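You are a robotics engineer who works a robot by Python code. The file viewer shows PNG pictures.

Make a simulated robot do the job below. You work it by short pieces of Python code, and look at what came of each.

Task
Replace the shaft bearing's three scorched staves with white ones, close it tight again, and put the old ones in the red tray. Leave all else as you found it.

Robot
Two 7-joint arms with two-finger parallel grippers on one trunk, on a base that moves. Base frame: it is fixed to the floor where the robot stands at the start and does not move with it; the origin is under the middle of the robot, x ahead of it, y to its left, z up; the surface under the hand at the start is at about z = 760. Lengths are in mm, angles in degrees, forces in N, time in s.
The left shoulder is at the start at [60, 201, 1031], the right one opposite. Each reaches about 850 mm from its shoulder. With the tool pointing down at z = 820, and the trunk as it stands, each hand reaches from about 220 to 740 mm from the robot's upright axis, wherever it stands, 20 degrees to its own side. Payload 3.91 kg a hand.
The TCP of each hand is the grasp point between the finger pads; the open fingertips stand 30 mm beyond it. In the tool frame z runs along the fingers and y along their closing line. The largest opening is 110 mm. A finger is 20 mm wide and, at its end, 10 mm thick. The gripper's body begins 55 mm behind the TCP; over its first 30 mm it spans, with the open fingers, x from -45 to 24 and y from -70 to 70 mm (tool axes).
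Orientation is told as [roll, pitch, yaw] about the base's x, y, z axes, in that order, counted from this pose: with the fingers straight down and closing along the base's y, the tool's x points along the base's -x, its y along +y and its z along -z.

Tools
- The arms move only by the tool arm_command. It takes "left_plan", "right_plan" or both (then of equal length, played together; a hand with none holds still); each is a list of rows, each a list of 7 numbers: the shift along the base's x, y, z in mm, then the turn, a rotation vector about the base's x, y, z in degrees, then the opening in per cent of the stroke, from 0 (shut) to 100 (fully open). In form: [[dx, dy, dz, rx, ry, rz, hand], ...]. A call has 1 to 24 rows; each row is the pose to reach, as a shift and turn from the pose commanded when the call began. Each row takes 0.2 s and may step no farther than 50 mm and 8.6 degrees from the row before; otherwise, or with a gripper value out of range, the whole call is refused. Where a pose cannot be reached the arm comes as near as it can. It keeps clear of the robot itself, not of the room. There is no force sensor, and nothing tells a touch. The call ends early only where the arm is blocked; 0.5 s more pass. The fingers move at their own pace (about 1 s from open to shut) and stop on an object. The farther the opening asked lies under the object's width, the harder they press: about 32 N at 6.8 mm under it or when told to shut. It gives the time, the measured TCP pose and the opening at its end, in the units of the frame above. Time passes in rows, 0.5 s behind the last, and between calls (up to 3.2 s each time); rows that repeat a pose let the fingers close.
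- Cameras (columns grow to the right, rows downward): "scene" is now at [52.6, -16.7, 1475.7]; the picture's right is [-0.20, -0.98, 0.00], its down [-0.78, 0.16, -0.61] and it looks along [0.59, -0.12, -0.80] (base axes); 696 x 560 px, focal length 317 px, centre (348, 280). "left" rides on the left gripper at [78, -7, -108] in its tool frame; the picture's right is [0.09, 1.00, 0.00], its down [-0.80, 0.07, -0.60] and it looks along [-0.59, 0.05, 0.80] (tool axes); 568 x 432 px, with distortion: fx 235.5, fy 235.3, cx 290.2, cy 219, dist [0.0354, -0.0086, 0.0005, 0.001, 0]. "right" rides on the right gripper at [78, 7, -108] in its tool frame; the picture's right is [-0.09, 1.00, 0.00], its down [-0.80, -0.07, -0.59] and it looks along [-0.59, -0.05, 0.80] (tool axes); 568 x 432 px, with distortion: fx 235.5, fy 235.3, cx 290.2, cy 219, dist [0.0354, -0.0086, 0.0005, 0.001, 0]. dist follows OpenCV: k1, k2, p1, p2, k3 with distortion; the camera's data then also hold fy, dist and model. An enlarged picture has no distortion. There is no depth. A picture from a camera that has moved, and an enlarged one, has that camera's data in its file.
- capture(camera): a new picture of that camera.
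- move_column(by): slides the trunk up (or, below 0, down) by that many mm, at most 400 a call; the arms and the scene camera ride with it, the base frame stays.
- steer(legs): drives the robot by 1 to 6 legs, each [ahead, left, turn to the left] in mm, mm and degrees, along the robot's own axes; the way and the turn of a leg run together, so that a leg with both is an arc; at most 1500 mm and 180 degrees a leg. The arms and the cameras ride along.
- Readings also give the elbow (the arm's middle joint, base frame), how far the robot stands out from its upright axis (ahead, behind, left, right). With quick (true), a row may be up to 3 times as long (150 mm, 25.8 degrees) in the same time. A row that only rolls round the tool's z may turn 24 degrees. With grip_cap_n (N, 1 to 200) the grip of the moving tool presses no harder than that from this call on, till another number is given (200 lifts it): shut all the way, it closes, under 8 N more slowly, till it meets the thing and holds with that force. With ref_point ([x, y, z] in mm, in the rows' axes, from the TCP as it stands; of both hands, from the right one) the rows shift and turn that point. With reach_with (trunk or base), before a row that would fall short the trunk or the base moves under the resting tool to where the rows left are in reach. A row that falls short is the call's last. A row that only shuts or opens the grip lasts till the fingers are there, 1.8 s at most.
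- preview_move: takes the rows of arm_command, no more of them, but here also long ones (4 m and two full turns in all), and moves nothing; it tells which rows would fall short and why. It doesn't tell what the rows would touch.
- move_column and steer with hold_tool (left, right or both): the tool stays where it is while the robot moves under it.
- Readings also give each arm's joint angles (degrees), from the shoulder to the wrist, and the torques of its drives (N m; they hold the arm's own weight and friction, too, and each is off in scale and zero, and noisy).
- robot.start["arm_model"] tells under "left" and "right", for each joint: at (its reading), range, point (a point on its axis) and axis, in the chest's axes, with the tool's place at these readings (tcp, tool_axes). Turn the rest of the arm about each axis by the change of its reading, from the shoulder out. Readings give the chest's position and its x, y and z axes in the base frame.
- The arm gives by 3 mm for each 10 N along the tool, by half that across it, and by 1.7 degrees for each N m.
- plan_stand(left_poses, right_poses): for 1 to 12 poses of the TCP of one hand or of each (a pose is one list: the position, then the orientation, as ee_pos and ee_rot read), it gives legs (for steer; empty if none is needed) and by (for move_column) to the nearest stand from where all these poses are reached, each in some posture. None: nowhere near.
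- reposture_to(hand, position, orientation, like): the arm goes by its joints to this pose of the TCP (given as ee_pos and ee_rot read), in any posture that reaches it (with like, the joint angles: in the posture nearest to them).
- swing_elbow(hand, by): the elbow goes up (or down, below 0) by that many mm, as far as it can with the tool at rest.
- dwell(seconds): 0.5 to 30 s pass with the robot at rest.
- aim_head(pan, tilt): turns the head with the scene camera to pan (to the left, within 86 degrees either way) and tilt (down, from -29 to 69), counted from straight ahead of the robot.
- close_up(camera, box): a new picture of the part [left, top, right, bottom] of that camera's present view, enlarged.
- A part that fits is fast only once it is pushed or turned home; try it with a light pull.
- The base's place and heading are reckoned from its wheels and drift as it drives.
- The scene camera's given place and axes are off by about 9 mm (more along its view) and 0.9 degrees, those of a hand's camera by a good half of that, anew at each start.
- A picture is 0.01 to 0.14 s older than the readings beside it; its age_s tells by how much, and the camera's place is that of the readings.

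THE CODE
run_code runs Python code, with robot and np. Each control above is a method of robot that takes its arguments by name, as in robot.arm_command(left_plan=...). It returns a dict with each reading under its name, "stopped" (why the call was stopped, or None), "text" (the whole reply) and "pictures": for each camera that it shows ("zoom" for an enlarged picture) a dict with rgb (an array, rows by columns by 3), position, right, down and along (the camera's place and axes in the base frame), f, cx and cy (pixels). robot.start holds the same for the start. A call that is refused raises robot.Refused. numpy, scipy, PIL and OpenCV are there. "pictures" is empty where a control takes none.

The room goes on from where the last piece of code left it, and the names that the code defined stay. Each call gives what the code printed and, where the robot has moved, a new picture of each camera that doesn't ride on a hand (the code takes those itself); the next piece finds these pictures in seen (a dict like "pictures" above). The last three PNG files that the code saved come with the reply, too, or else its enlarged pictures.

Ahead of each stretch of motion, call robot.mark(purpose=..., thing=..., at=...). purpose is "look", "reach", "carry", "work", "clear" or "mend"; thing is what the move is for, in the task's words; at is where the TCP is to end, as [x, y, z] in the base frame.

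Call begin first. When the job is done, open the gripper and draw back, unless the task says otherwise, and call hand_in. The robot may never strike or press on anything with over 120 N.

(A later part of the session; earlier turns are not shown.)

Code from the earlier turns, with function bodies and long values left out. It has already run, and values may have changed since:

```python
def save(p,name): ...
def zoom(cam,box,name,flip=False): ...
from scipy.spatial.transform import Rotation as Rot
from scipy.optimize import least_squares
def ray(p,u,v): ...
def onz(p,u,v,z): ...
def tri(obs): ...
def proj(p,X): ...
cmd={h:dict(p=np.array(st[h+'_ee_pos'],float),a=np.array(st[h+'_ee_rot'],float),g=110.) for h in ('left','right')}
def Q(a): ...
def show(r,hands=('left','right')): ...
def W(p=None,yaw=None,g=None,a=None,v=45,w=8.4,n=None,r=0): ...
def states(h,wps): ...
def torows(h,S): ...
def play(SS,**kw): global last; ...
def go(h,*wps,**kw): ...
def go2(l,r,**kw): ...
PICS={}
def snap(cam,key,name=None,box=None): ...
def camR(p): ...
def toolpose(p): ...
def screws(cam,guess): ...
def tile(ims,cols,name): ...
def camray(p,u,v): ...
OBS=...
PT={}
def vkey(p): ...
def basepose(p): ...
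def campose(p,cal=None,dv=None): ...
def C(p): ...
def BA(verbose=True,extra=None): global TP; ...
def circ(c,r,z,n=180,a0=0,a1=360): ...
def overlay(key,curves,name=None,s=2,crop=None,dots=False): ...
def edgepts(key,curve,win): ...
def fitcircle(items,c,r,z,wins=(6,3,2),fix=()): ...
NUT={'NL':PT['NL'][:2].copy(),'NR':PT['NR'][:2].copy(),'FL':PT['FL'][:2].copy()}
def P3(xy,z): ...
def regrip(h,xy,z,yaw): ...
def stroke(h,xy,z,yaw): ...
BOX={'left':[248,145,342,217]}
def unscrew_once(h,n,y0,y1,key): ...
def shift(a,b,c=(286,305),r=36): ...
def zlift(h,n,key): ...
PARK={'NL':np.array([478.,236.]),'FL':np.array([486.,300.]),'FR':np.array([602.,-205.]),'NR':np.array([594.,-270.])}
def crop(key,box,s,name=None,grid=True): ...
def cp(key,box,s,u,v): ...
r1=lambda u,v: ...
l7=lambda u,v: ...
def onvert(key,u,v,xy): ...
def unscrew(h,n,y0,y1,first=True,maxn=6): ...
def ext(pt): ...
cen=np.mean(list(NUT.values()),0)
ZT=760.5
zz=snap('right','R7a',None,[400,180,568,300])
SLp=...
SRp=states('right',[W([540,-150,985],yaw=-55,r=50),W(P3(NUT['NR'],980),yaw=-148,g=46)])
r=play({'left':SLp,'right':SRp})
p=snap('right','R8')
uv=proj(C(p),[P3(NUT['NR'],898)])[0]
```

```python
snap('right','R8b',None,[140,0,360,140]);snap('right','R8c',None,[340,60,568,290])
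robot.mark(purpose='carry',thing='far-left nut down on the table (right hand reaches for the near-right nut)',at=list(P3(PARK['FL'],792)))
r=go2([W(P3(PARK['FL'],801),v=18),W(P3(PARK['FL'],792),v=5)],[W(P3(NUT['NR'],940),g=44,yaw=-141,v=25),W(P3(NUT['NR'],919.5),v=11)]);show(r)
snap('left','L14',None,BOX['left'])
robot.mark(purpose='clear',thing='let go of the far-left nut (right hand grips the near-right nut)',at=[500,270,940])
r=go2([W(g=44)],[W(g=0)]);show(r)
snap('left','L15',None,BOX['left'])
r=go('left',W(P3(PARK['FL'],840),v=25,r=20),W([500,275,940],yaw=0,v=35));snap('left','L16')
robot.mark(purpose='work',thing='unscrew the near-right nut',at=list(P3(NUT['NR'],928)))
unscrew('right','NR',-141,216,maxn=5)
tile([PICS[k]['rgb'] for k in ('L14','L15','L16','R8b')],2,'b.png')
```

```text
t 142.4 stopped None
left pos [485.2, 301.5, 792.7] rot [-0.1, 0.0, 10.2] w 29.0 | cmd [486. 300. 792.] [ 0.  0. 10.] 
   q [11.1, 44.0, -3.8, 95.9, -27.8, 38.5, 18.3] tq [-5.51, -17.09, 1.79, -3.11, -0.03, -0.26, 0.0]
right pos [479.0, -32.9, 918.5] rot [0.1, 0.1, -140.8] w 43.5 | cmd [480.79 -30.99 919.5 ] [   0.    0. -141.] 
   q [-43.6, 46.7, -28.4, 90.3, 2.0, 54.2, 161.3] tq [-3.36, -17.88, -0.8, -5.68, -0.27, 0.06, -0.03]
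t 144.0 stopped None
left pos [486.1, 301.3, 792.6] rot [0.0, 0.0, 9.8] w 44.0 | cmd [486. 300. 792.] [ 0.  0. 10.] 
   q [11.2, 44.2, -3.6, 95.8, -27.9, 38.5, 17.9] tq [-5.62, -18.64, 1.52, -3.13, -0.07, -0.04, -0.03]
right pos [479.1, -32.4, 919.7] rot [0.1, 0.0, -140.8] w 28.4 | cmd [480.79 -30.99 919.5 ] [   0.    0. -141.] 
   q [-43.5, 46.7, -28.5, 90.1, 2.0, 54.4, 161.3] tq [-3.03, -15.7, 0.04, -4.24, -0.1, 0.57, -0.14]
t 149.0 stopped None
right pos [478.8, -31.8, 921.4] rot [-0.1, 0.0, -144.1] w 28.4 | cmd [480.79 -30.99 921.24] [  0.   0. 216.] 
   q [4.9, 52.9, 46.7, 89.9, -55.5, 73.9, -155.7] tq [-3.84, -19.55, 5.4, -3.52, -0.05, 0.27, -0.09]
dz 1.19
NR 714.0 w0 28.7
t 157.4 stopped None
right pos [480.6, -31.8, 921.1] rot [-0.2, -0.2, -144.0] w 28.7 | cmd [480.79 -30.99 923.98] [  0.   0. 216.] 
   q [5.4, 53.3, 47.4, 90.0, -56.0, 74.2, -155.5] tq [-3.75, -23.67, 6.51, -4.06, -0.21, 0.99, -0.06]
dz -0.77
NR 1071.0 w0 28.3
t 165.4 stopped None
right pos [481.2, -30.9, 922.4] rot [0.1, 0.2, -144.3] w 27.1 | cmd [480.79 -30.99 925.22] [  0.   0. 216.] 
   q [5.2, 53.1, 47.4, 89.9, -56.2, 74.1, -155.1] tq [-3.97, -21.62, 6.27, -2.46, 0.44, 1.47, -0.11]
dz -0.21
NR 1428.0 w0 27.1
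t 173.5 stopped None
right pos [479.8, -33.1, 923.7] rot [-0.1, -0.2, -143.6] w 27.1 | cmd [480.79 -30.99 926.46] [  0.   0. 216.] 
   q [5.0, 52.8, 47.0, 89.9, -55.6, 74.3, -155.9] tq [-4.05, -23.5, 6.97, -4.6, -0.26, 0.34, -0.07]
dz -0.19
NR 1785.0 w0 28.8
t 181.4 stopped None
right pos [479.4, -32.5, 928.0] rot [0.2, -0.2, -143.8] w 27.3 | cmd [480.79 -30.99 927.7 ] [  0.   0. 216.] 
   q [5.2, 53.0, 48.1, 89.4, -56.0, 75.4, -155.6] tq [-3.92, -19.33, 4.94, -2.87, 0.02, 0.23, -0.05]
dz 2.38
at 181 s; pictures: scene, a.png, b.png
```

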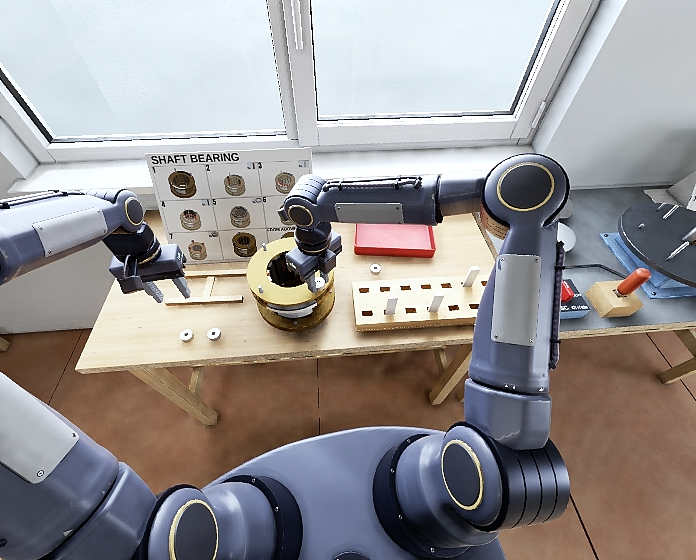

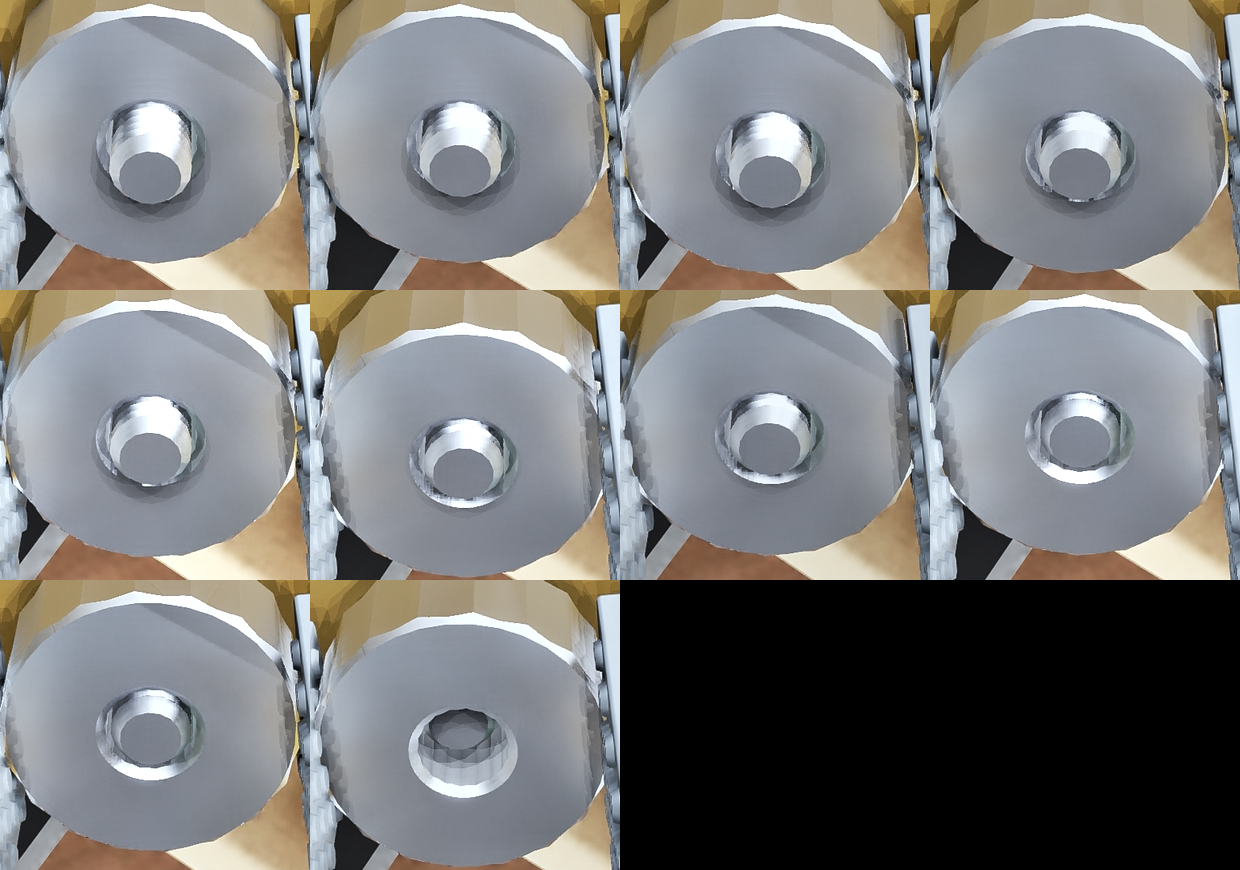

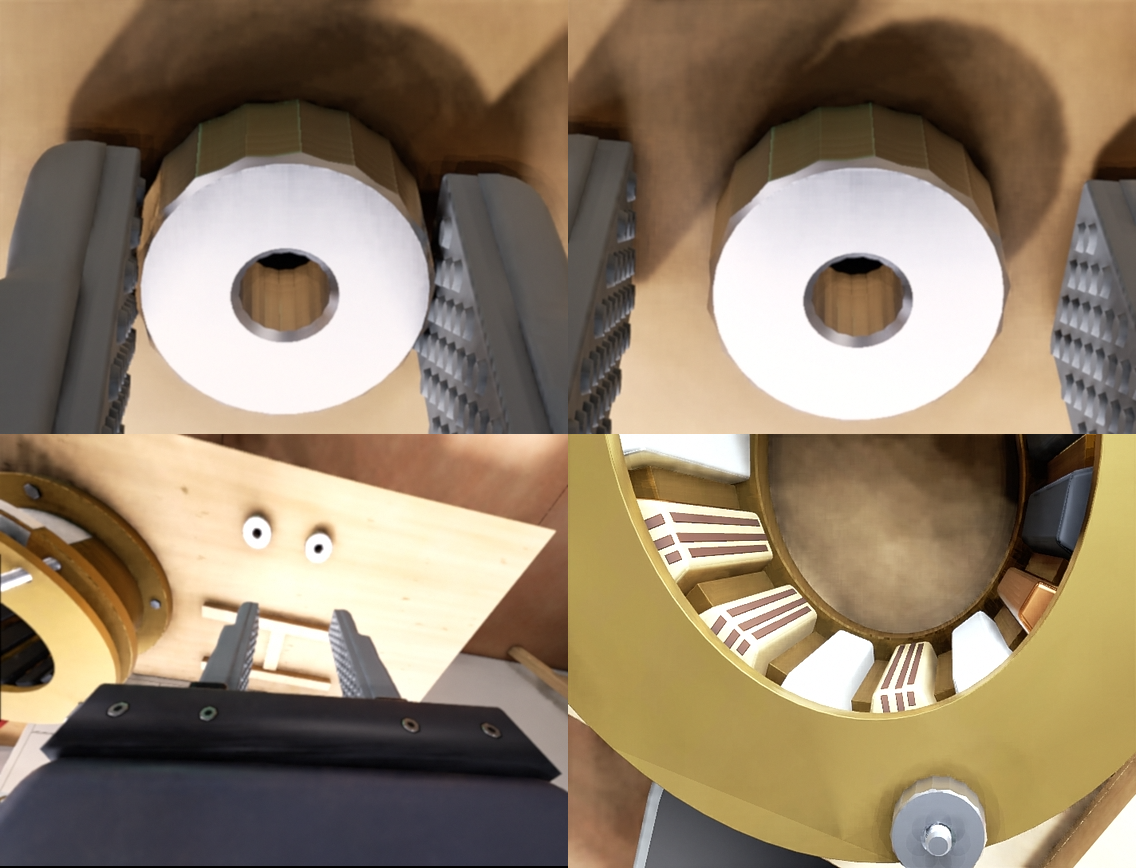

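```python
snap('left','L16a',None,[0,30,190,270]);snap('scene','S16',None,[235,235,351,335])
ZC=886.8
cv=[circ(cen,103.5,ZC),circ(cen,57,ZC),circ(cen,103.5,ZC-6),circ(cen,57,ZC-6)]
overlay('L16a',cv[:3]+[cv[3]],'a.png',2);overlay('R2c',cv,'b.png',2);overlay('zS',cv,'c.png',1.6);
```

```text
at 181 s; pictures: a.png, b.png, c.png
```

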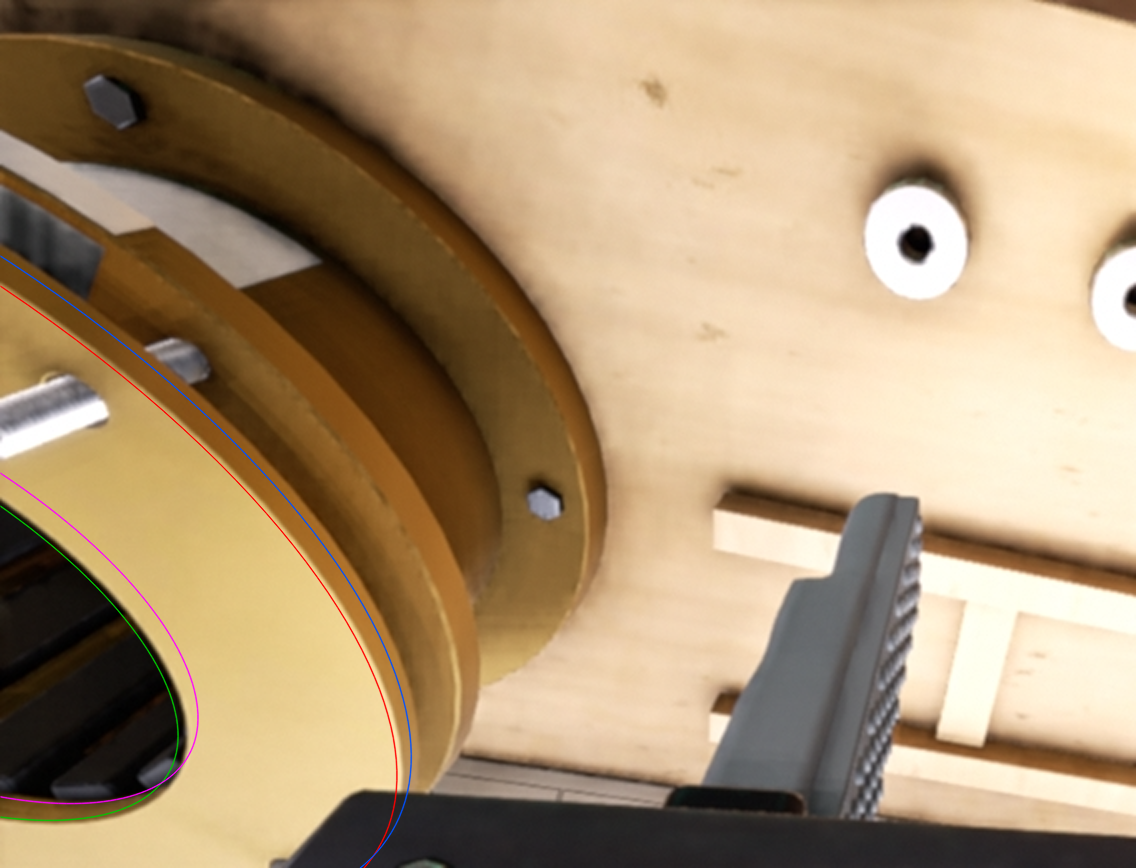

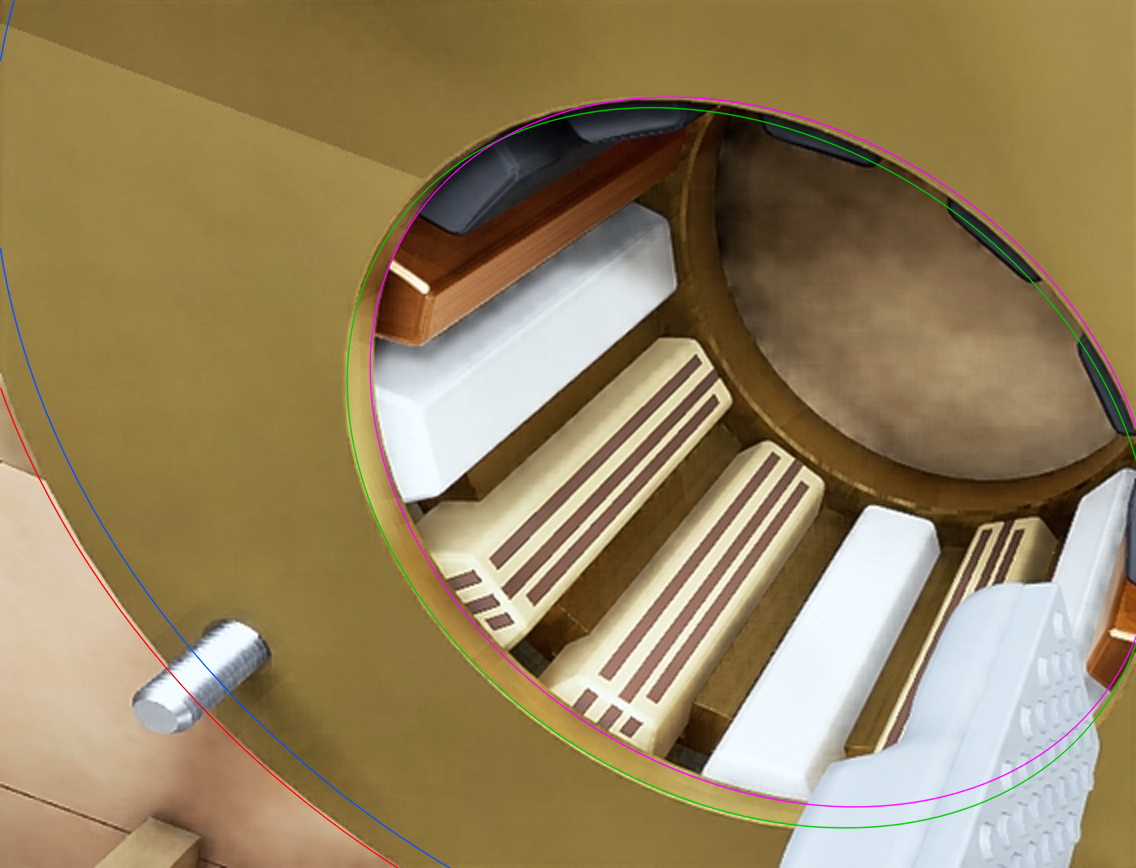

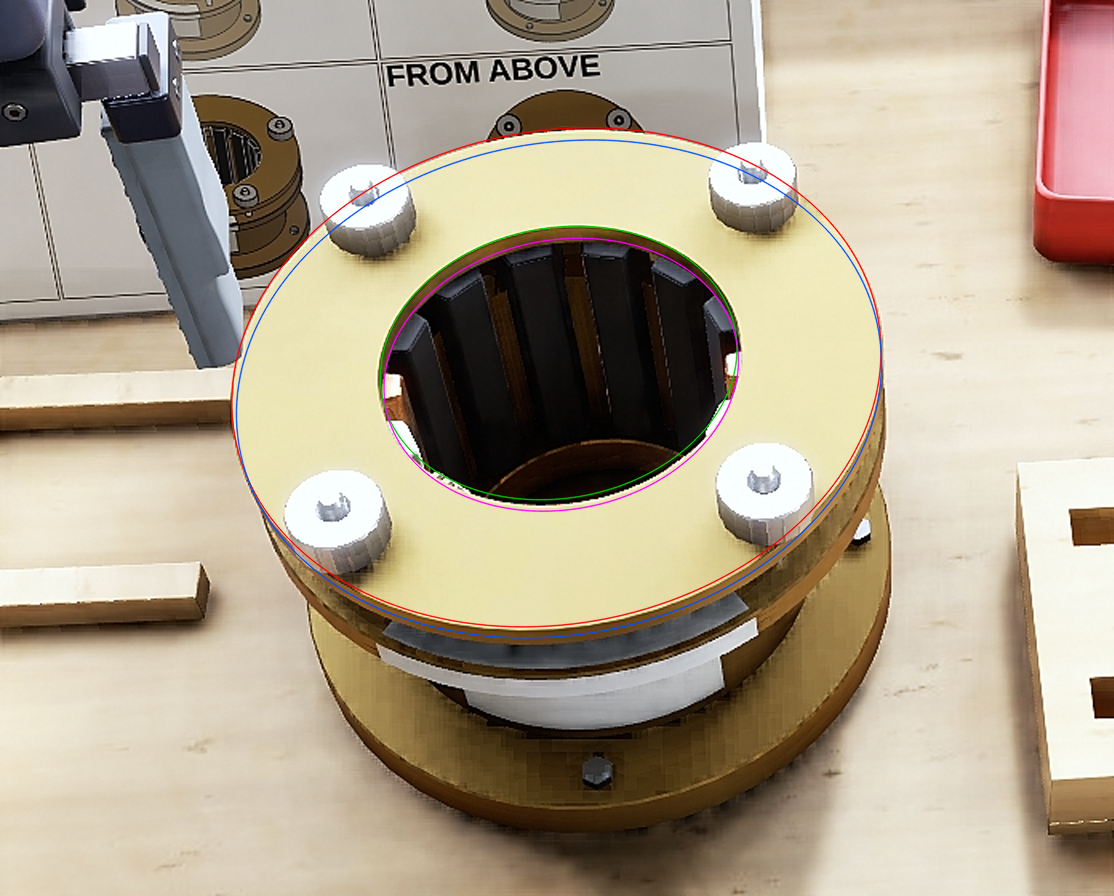

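```python
crop('R8b',[40,0,520,300],2.4,'a.png');crop('L2a',[50,60,520,350],2.4,'b.png');
```

```text
at 181 s; pictures: a.png, b.png
```

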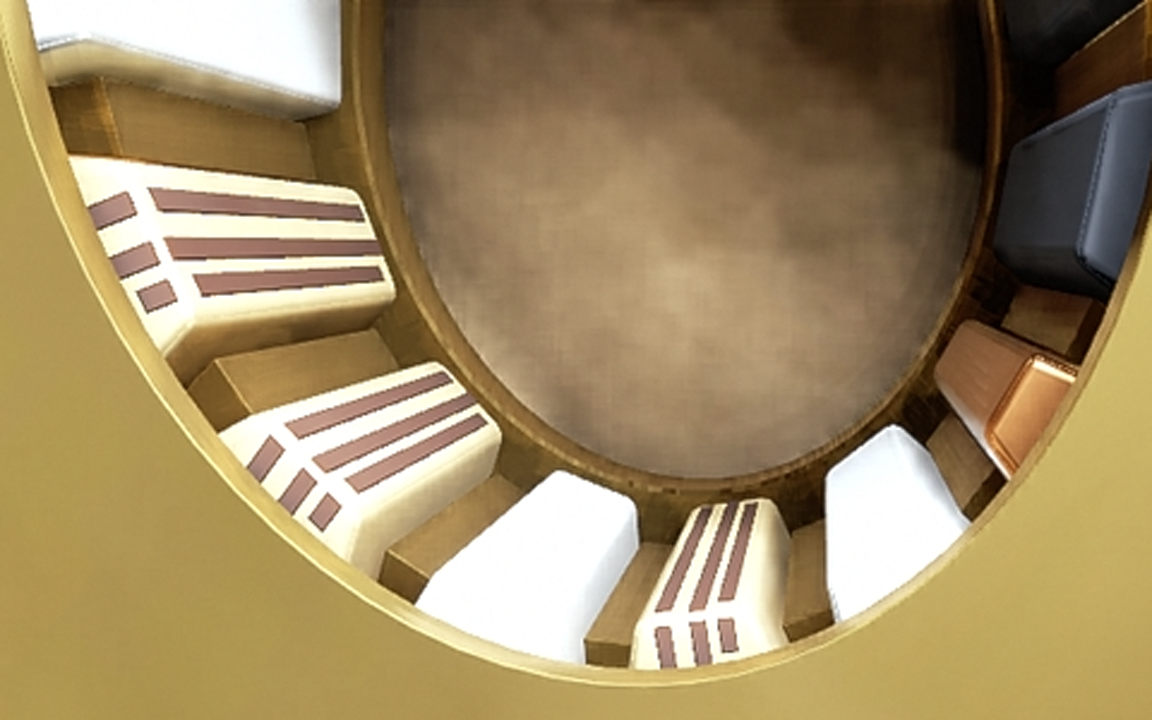

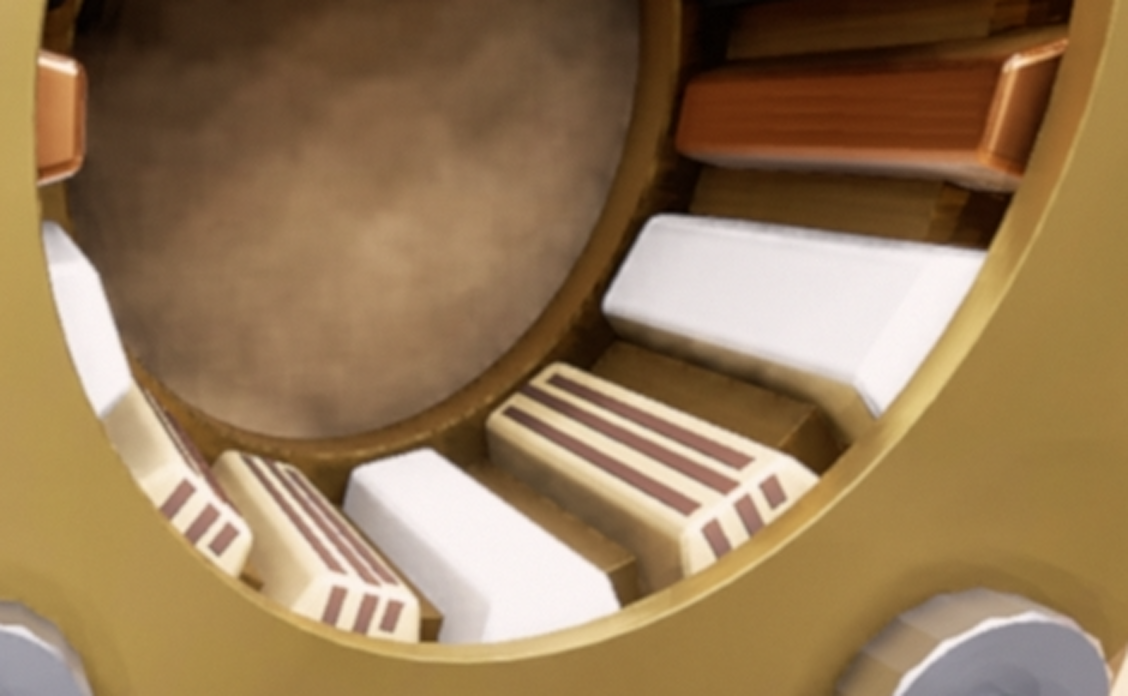

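```python
r8=lambda u,v:cp('R8b',[40,0],2.4,u,v);l2=lambda u,v:cp('L2a',[50,60],2.4,u,v);r2=lambda u,v:('R2c',u/2,v/2)
def T3(*o):
    X,e=tri([(C(k),u,v) for k,u,v in o]);d=X[:2]-cen
    return 'xyz %s r %.1f ang %.1f err %s'%(X,np.linalg.norm(d),np.degrees(np.arctan2(d[1],d[0]))%360,e)
print('top2',T3(r8(156,296),l2(223,539),r2(499,620)))
print('top3',T3(r8(325,511),l2(392,615),r2(631,728)))
print('top5',T3(r8(727,635),l2(772,491)))
print('bot2',T3(r8(383,273),r2(716,399)));print('bot3',T3(r8(485,419),r2(803,485)));print('bot5',T3(r8(751,504),l2(553,377)))
print('face2',T3(r8(151,199),r2(497,564)));print('face3',T3(r8(291,430),l2(338,571),r2(608,676)));print('face5',T3(r8(663,610),l2(693,511)))
print('rib23',T3(r8(218,361),r2(556,604)));print('rib34',T3(r8(387,550),r2(691,706)))
```

```text
top2 xyz [510.69  62.57 877.58] r 55.6 ang 138.1 err [0.2, 0.4, 0.3]
top3 xyz [498.54  40.11 878.11] r 55.4 ang 164.7 err [0.2, 0.3, 0.1]
top5 xyz [507.79  -8.26 877.94] r 55.6 ang 217.3 err [0.1, 0.1]
bot2 xyz [513.2   59.95 786.11] r 51.9 ang 138.4 err [0.1, 0.1]
bot3 xyz [501.64  38.99 786.61] r 52.2 ang 164.9 err [0.3, 0.3]
bot5 xyz [510.47  -6.5  788.03] r 52.4 ang 217.6 err [0.1, 0.1]
face2 xyz [518.7   65.72 873.95] r 52.3 ang 129.6 err [0.3, 0.3]
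face3 xyz [503.93  46.62 873.62] r 52.5 ang 156.2 err [0.4, 0.3, 0.3]
face5 xyz [505.87   0.03 874.14] r 52.7 ang 208.8 err [0.3, 0.3]
rib23 xyz [504.31  60.32 859.78] r 59.1 ang 143.8 err [0.2, 0.2]
rib34 xyz [493.87  35.23 861.41] r 59.0 ang 170.4 err [0.0, 0.0]
at 181 s; pictures: none, as the robot has not moved
```

```python
TH=-6.4
def U(a): return np.array([np.cos(np.radians(a)),np.sin(np.radians(a))])
def hold(h,n): return [np.r_[cmd[h]['p'],cmd[h]['a'],cmd[h]['g']]]*n
GC=cen+81*U(90+TH)
robot.mark(purpose='carry',thing='near-right nut to the table (left hand reaches for the cover)',at=list(P3(PARK['NR'],792)))
SRp=states('right',[W(P3(NUT['NR'],942),v=8),W(P3(NUT['NR'],965),yaw=203,v=20,r=12),W([590,-255,950],yaw=100,r=50),W(P3(PARK['NR'],830),yaw=35)])
SLp=states('left',[W([540,170,975],yaw=TH,g=64,v=25,r=40),W(P3(GC,960),v=20)])
print(len(SLp),len(SRp))
r=play({'left':hold('left',len(SRp)-len(SLp))+SLp,'right':SRp});show(r)
snap('left','L17');snap('right','R9')
cv=[circ(cen,104,ZC),circ(cen,58,ZC)]+[circ(NUT[n],2.8,905.9) for n in NUT]
overlay('L17',cv,'a.png',2,[0,0,568,270]);save(PICS['R9'],'b.png')
for u,v in [(45,88),(200,51),(400,5)]: print(onz(C('L12'),u,v,ZT))
for u,v in [(307,693),(80,50)]: print(onz(C('L7'),60+u/4,60+v/4,ZT))
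print(onz(C('R2d'),654-568,535-434,ZT))
```

```text
9 24
t 187.6 stopped None
left pos [561.7, 106.4, 959.5] rot [-0.3, -0.1, -6.6] w 63.8 | cmd [561.04 105.93 960.  ] [ 0.   0.  -6.4] 
   q [-10.9, 45.1, 7.3, 72.6, -25.8, 70.2, 20.2] tq [-5.75, -18.81, 2.24, -4.35, -0.04, -0.06, -0.03]
right pos [592.2, -273.1, 830.0] rot [0.0, -0.3, 35.2] w 27.3 | cmd [ 594. -270.  830.] [ 0.  0. 35.] 
   q [13.8, 54.1, 12.5, 69.7, -35.3, 59.1, -22.8] tq [-4.84, -24.4, 2.76, -5.37, -0.22, 0.06, -0.05]
[736.65 360.91 760.5 ]
[713.94 163.78 760.5 ]
[684.58 -49.93 760.5 ]
[734.97 364.25 760.5 ]
[706.04 145.39 760.5 ]
[682.88 -55.5  760.5 ]
at 188 s; pictures: scene, a.png, b.png
```

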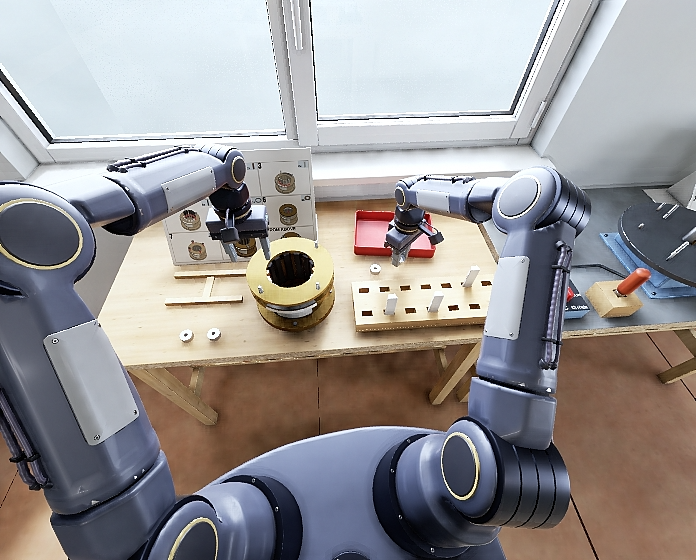

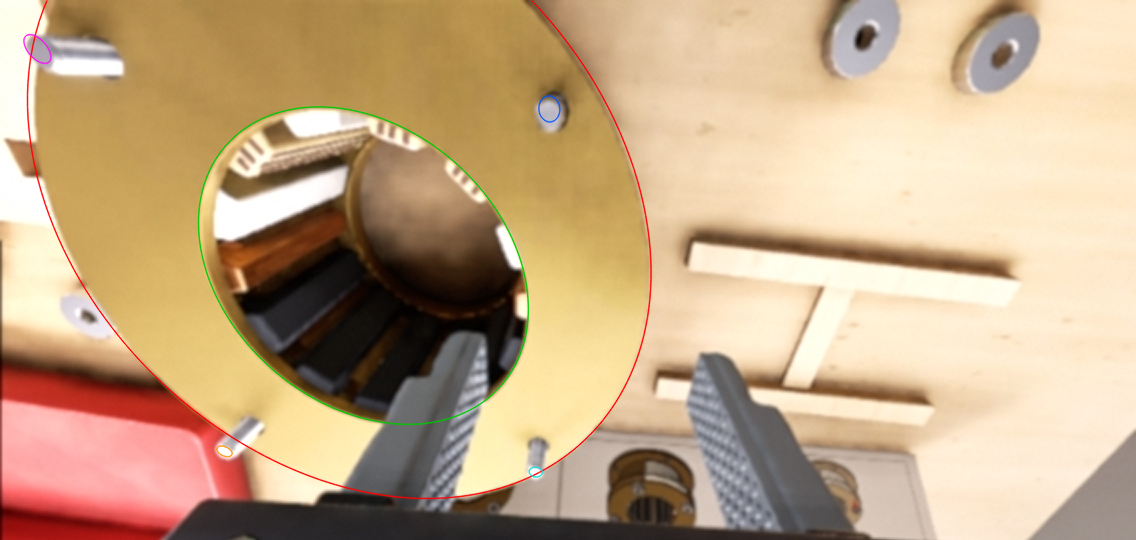

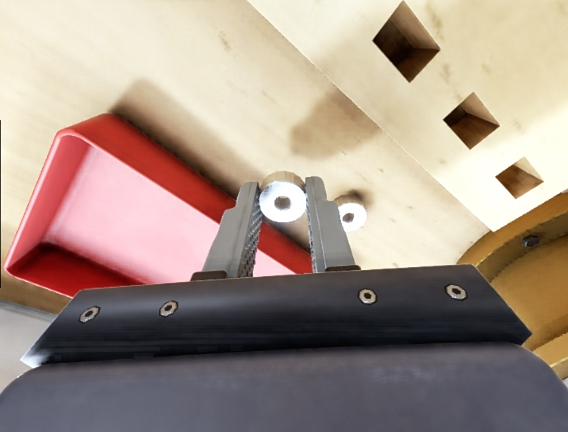

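```python
robot.mark(purpose='carry',thing='near-right nut down on the table (left hand reaches for the cover)',at=list(P3(PARK['NR'],792)))
r=go2([W(P3(GC,922),v=19),W(P3(GC,908.8),v=7)],[W(P3(PARK['NR'],801),v=18),W(P3(PARK['NR'],792),v=5)]);show(r)
snap('right','R10',None,BOX['right']);snap('left','L18')
robot.mark(purpose='clear',thing='let go of the near-right nut (left hand grips the cover)',at=[560,-250,950])
r=go2([W(g=0)],[W(g=44)]);show(r)
snap('right','R11',None,BOX['right']);snap('left','L19');tq0=np.array(r['left_joint torques'])
snap('left','L19a',None,[190,100,400,260])
tile([PICS[k]['rgb'] for k in ('R10','R11','L19','L19a')],2,'a.png')
```

```text
t 188.7 stopped None
left pos [560.9, 105.1, 908.7] rot [-0.3, -0.1, -6.6] w 63.8 | cmd [561.04 105.93 908.8 ] [ 0.   0.  -6.4] 
   q [-9.7, 48.8, 6.1, 75.8, -26.9, 63.1, 21.2] tq [-5.85, -19.6, 2.23, -3.89, -0.06, -0.13, -0.03]
right pos [593.2, -272.0, 791.8] rot [0.0, -0.3, 35.2] w 27.3 | cmd [ 594. -270.  792.] [ 0.  0. 35.] 
   q [14.4, 58.0, 11.3, 69.3, -36.2, 55.4, -22.3] tq [-3.83, -23.24, 2.09, -4.8, -0.32, -0.09, -0.08]
t 189.9 stopped None
left pos [561.0, 104.7, 908.7] rot [-0.4, 0.0, -6.3] w 47.4 | cmd [561.04 105.93 908.8 ] [ 0.   0.  -6.4] 
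   q [-9.8, 48.9, 6.0, 75.6, -26.8, 63.3, 21.4] tq [-6.59, -19.8, 2.68, -4.37, -0.07, -0.01, -0.07]
right pos [593.7, -269.9, 792.2] rot [0.1, -0.3, 35.2] w 44.1 | cmd [ 594. -270.  792.] [ 0.  0. 35.] 
   q [14.4, 58.1, 11.3, 69.3, -36.2, 55.3, -22.3] tq [-4.5, -24.37, 2.83, -4.44, -0.24, 0.04, -0.07]
at 190 s; pictures: scene, a.png
```

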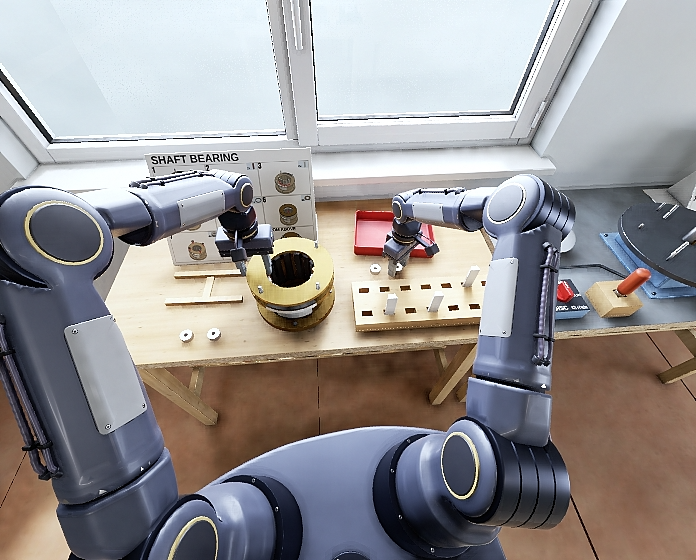

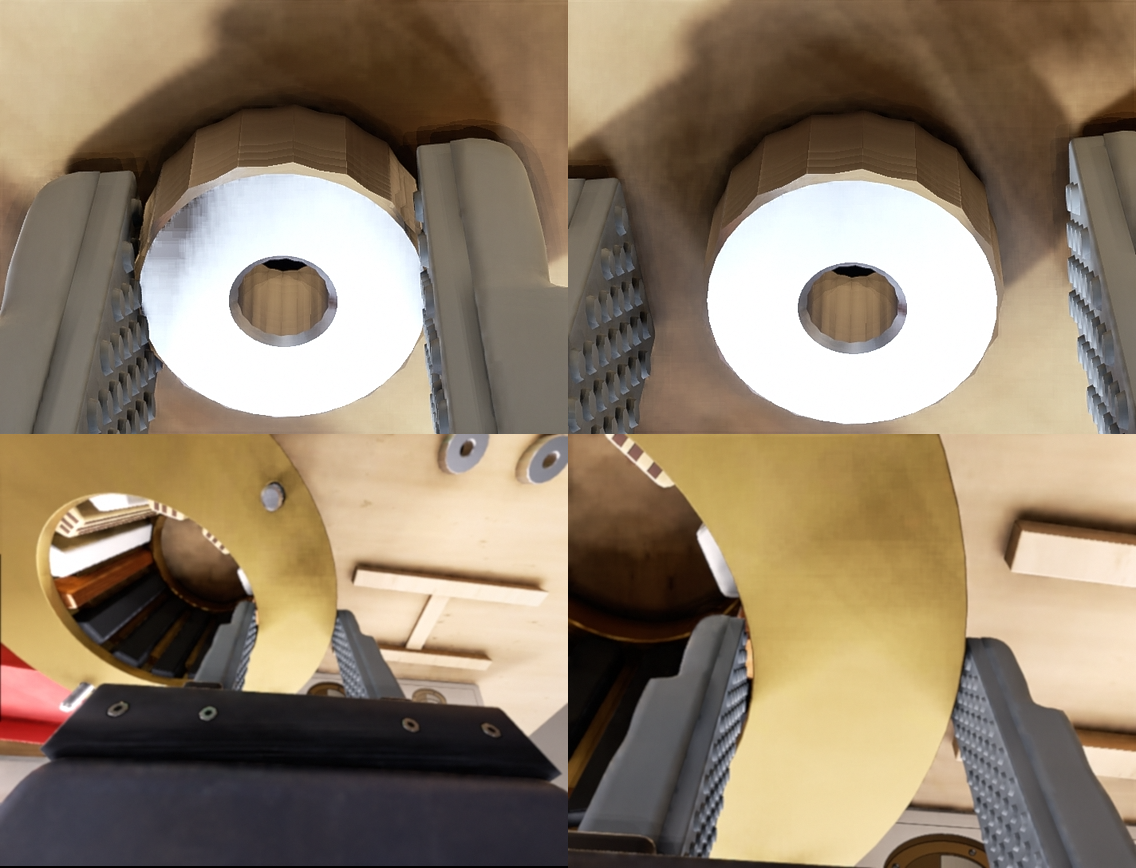

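```python
robot.mark(purpose='carry',thing='cover off the studs',at=list(P3(GC,945)))
r=go2([W(P3(GC,920),v=2.5)],[W(P3(PARK['NR'],845),v=25,r=20),W([560,-260,955],yaw=50,v=40)]);show(r)
print(np.array(r['left_joint torques'])-tq0)
snap('left','L20');snap('scene','S20',None,[230,225,350,340]);snap('right','R12')
tile([PICS[k]['rgb'] for k in ('L19','L20')],2,'a.png');save(PICS['S20'],'b.png');save(PICS['R12'],'c.png')
```

```text
t 191.4 stopped None
left pos [561.6, 106.0, 916.3] rot [0.8, 0.1, -6.1] w 47.4 | cmd [561.04 105.93 920.  ] [ 0.   0.  -6.4] 
   q [-10.7, 48.4, 5.5, 75.2, -27.3, 64.6, 22.0] tq [-6.85, -28.32, 3.88, -6.35, 0.12, 0.07, -0.24]
right pos [559.0, -260.4, 956.2] rot [0.2, -0.1, 50.1] w 44.1 | cmd [ 560. -260.  955.] [ 0.  0. 50.] 
   q [12.6, 39.3, 19.1, 74.7, -33.8, 71.8, -35.6] tq [-4.16, -20.86, 2.92, -5.13, -0.15, 0.07, -0.05]
[-0.26 -8.52  1.2  -1.98  0.19  0.08 -0.17]
at 191 s; pictures: scene, a.png, b.png, c.png
```

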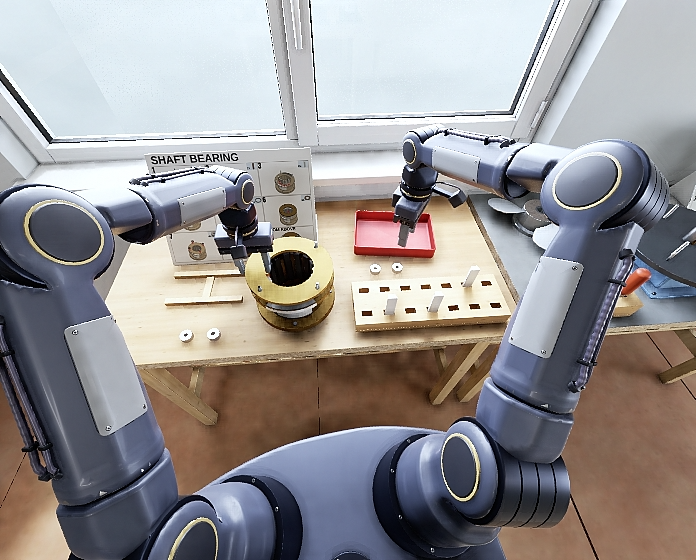

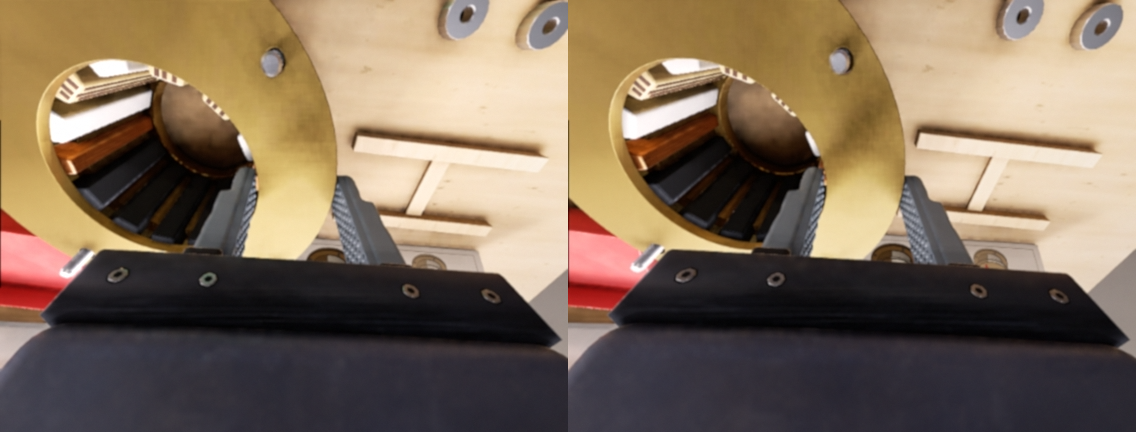

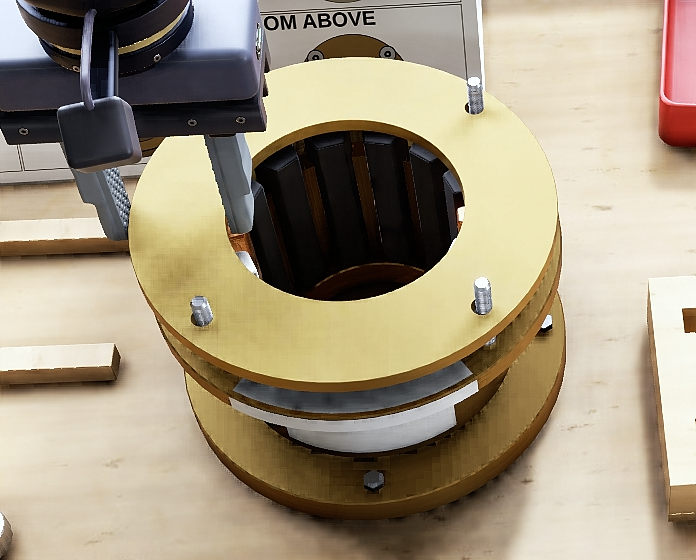

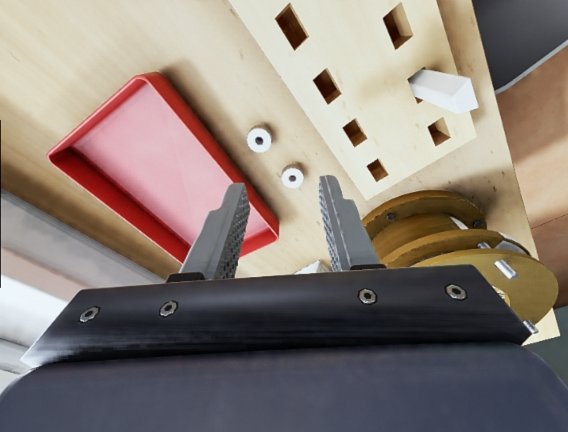

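```python
def ringpts(x,r,dz=0,n=120,a0=0,a1=360):
    R=Rot.from_euler('xy',x[3:5],degrees=True).as_matrix();return circ((0,0),r,dz,n,a0,a1)@R.T+x[:3]
def fitring(items,x,wins=(4,2.5,1.5)):
    """items: (key,r,dz,a0,a1); x=[cx,cy,cz,rx,ry]"""
    x=np.array(x,float)
    for win in wins:
        A=[]
        for key,r,dz,a0,a1 in items:
            p=C(key)
            for u,v in edgepts(key,ringpts(x,r,dz,max(8,int((a1-a0)/2)),a0,a1),win): A.append(np.r_[np.r_[ray(p,u,v)],r,dz])
        A=np.array(A)
        def f(x):
            R=Rot.from_euler('xy',x[3:5],degrees=True).as_matrix();o=(A[:,:3]-x[:3])@R;d=A[:,3:6]@R
            P=o+d*((A[:,7]-o[:,2])/d[:,2])[:,None];return np.linalg.norm(P[:,:2],axis=1)-A[:,6]
        s=least_squares(f,x,loss='cauchy',f_scale=.25);x=s.x
    return x,round(float(np.median(np.abs(s.fun))),2),len(A)
def intool(key,x):
    t,Rt=PICS[key]['_bp'];n=Rot.from_euler('xy',x[3:5],degrees=True).as_matrix()[:,2];return Rt.T@(x[:3]-t),np.degrees(Rt.T@n)[:2]
for k,x0 in (('L19',[*cen,ZC,0,0]),('L20',[*cen,ZC+6,1.2,0])):
    x,e,n=fitring([(k,104,0,92,150),(k,104,0,290,312),(k,58,0,100,200),(k,58,-6,250,350)],x0);print(k,x,e,n,intool(k,x))
    im=overlay(k,[ringpts(x,104),ringpts(x,58),ringpts(x,58,-6)],'a.png' if k=='L19' else 'b.png',2.5,[0,0,400,270])
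```

```text
L19 [552.22  24.67 885.25   0.72   0.24] 0.13 105 (array([ -0.37, -80.36,  24.12]), array([-0.28, -1.01]))
L20 [552.63  25.35 893.09   0.06  -1.72] 0.17 124 (array([  0.12, -80.29,  22.11]), array([1.74, 0.64]))
at 191 s; pictures: a.png, b.png
```

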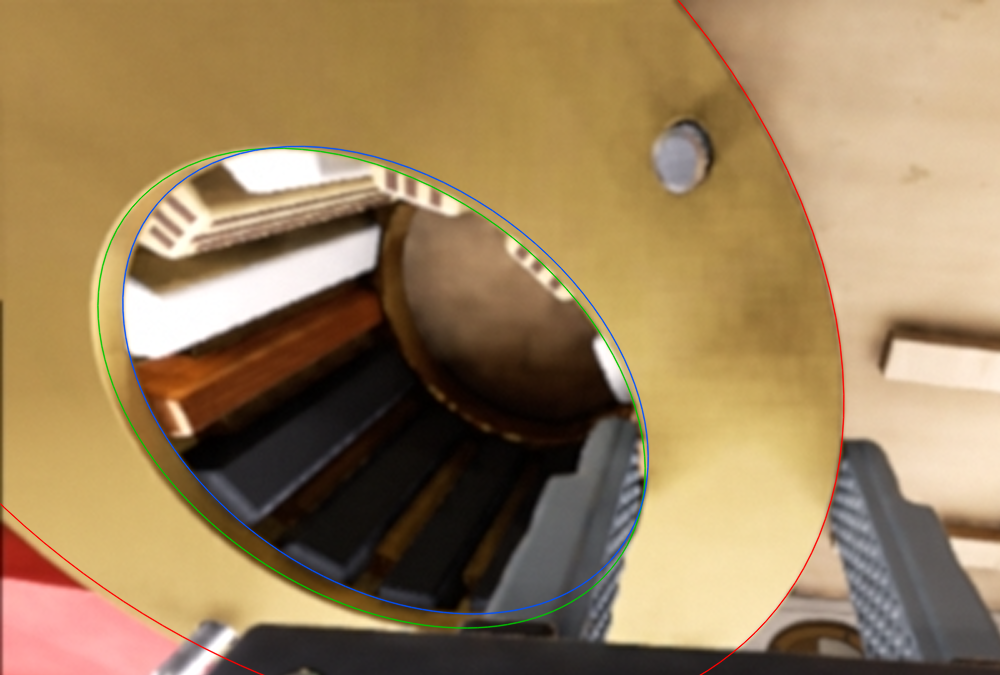

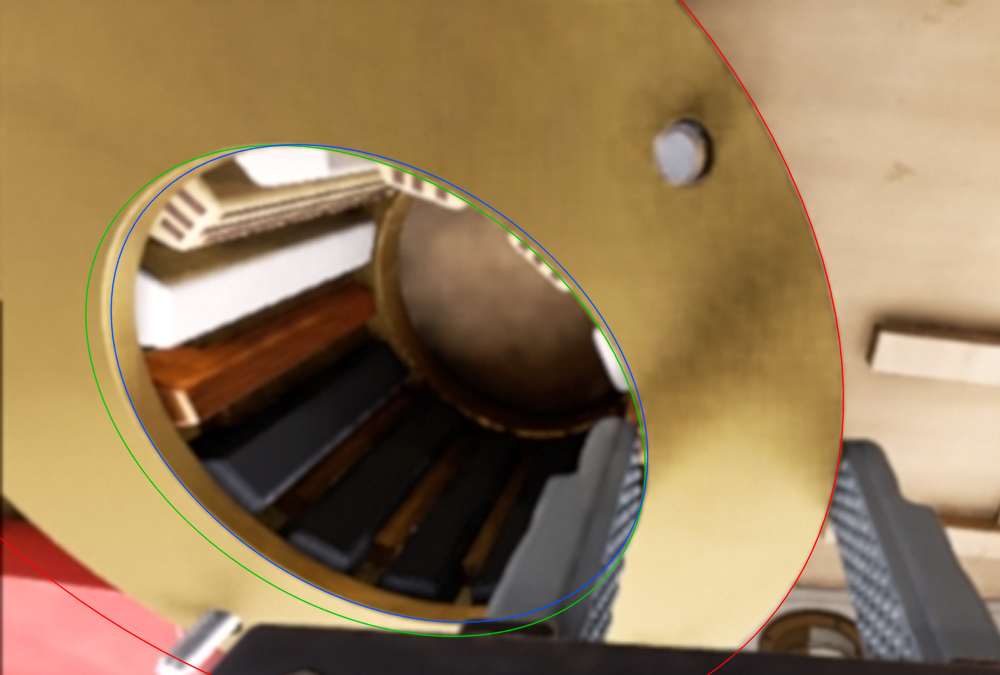

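```python
r=go('left',W(P3(GC,928),v=2.7));show(r,['left'])
snap('left','L21');snap('scene','S21',None,[230,225,350,340])
tile([crop(k,[0,0,200,270],2) for k in ('L19','L20','L21')],3,'a.png');save(PICS['S21'],'b.png')
```

```text
t 192.5 stopped None
left pos [561.6, 105.4, 927.3] rot [0.6, 0.2, -6.3] w 47.9 | cmd [561.04 105.93 928.  ] [ 0.   0.  -6.4] 
   q [-10.9, 47.5, 5.9, 74.6, -26.7, 66.1, 21.6] tq [-6.15, -27.32, 2.33, -6.61, -0.99, 0.04, -0.3]
at 192 s; pictures: scene, a.png, b.png
```

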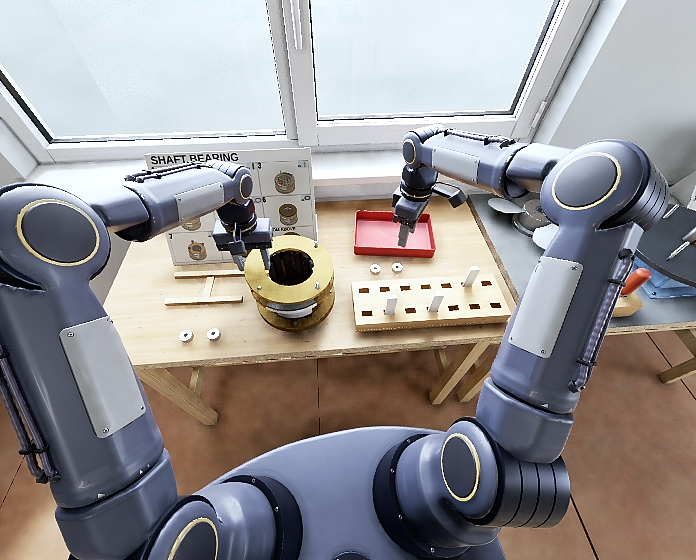

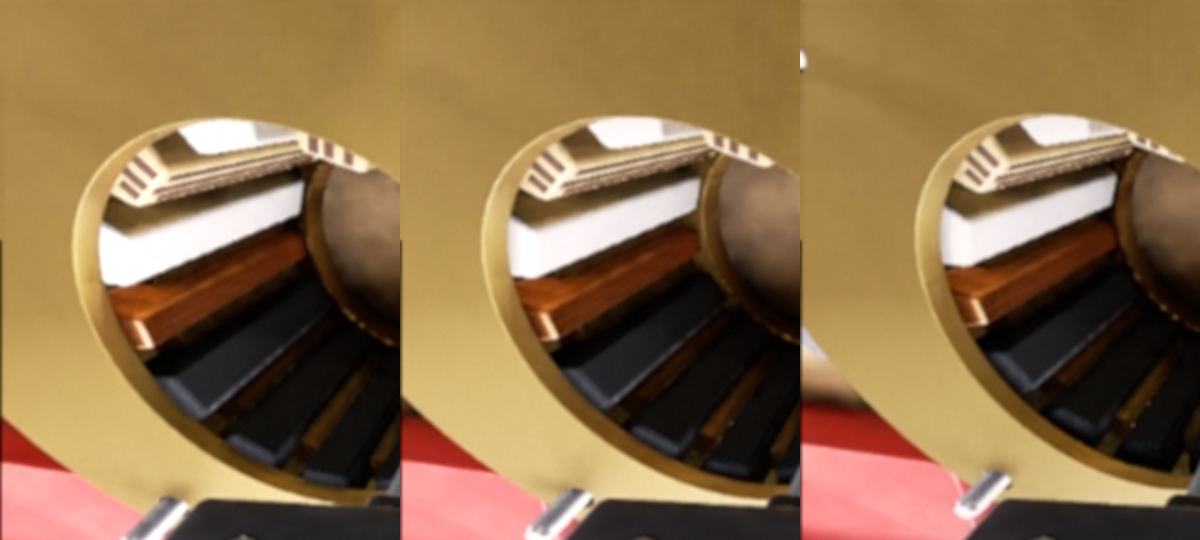

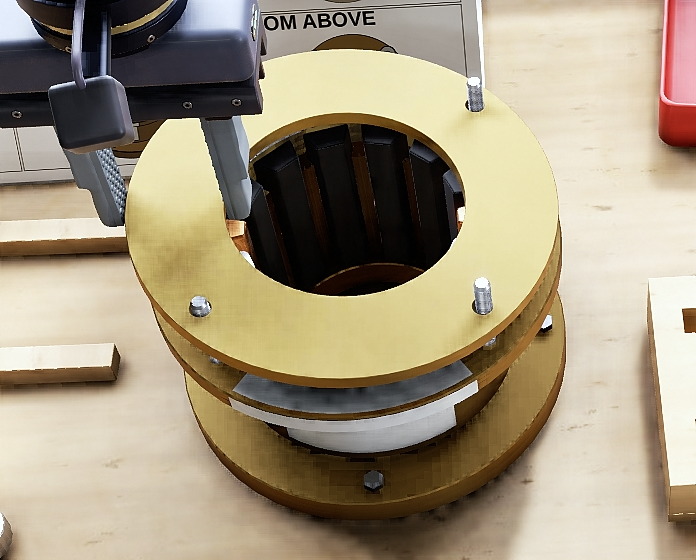

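```python
GR=cen-81*U(90+TH)
CS=np.array([600.,249.]);PHI0=90+TH;PHI1=40.
def two(c,phi,z,g=0):
    return (np.r_[c+81*U(phi),z,0,0,phi-90,g],np.r_[c-81*U(phi),z,0,0,phi-90,g])
seq=[two(cen,PHI0,960),two(cen,PHI0,909),two(cen,PHI0,955),two((cen+CS)/2,(PHI0+PHI1)/2,955),two(CS,PHI1,940),two(CS,PHI1,870),two(CS,PHI1,802)]
print(robot.preview_move(left_plan=torows('left',[s[0] for s in seq]),right_plan=torows('right',[s[1] for s in seq]))['text'])
```

```text
every row is in reach
at 192 s; pictures: scene
```

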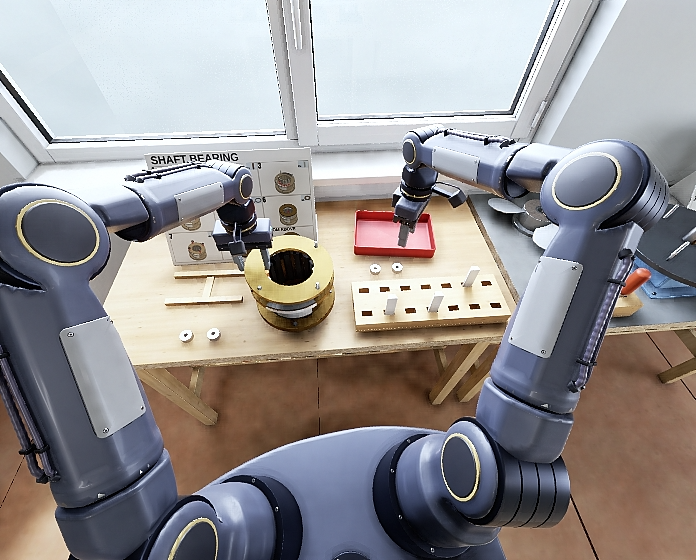

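```python
robot.mark(purpose='mend',thing='cover: lay it flat again and bring the second hand to its rim',at=list(P3(GC,909)))
r=go2([W(P3(GC,910),v=2.3)],[W(P3(GR,958),yaw=TH,g=64,v=30)]);show(r)
snap('left','L22');snap('right','R13');snap('scene','S22',None,[230,225,350,340])
cv=[circ(cen,104,ZC),circ(cen,58,ZC)]+[circ(NUT[n],2.8,905.9) for n in NUT]
tile([overlay('L22',cv,s=1.5,crop=[0,0,568,270]),overlay('R13',cv,s=1.5,crop=[0,0,568,270])],1,'a.png');save(PICS['S22'],'b.png')
```

```text
t 194.4 stopped None
left pos [561.7, 106.0, 913.0] rot [-0.9, 0.1, -6.4] w 47.4 | cmd [561.04 105.93 910.  ] [ 0.   0.  -6.4] 
   q [-9.6, 48.5, 6.2, 75.2, -26.1, 64.0, 20.7] tq [-7.13, -20.84, 2.67, -4.68, -0.5, -0.01, -0.07]
right pos [542.0, -55.7, 957.5] rot [-0.1, 0.3, -6.4] w 64.2 | cmd [542.98 -55.06 958.  ] [ 0.   0.  -6.4] 
   q [-16.2, 46.6, 8.0, 74.1, -26.1, 69.9, 39.8] tq [-4.06, -20.48, 2.36, -5.68, -0.22, -0.05, -0.08]
at 194 s; pictures: scene, a.png, b.png
```

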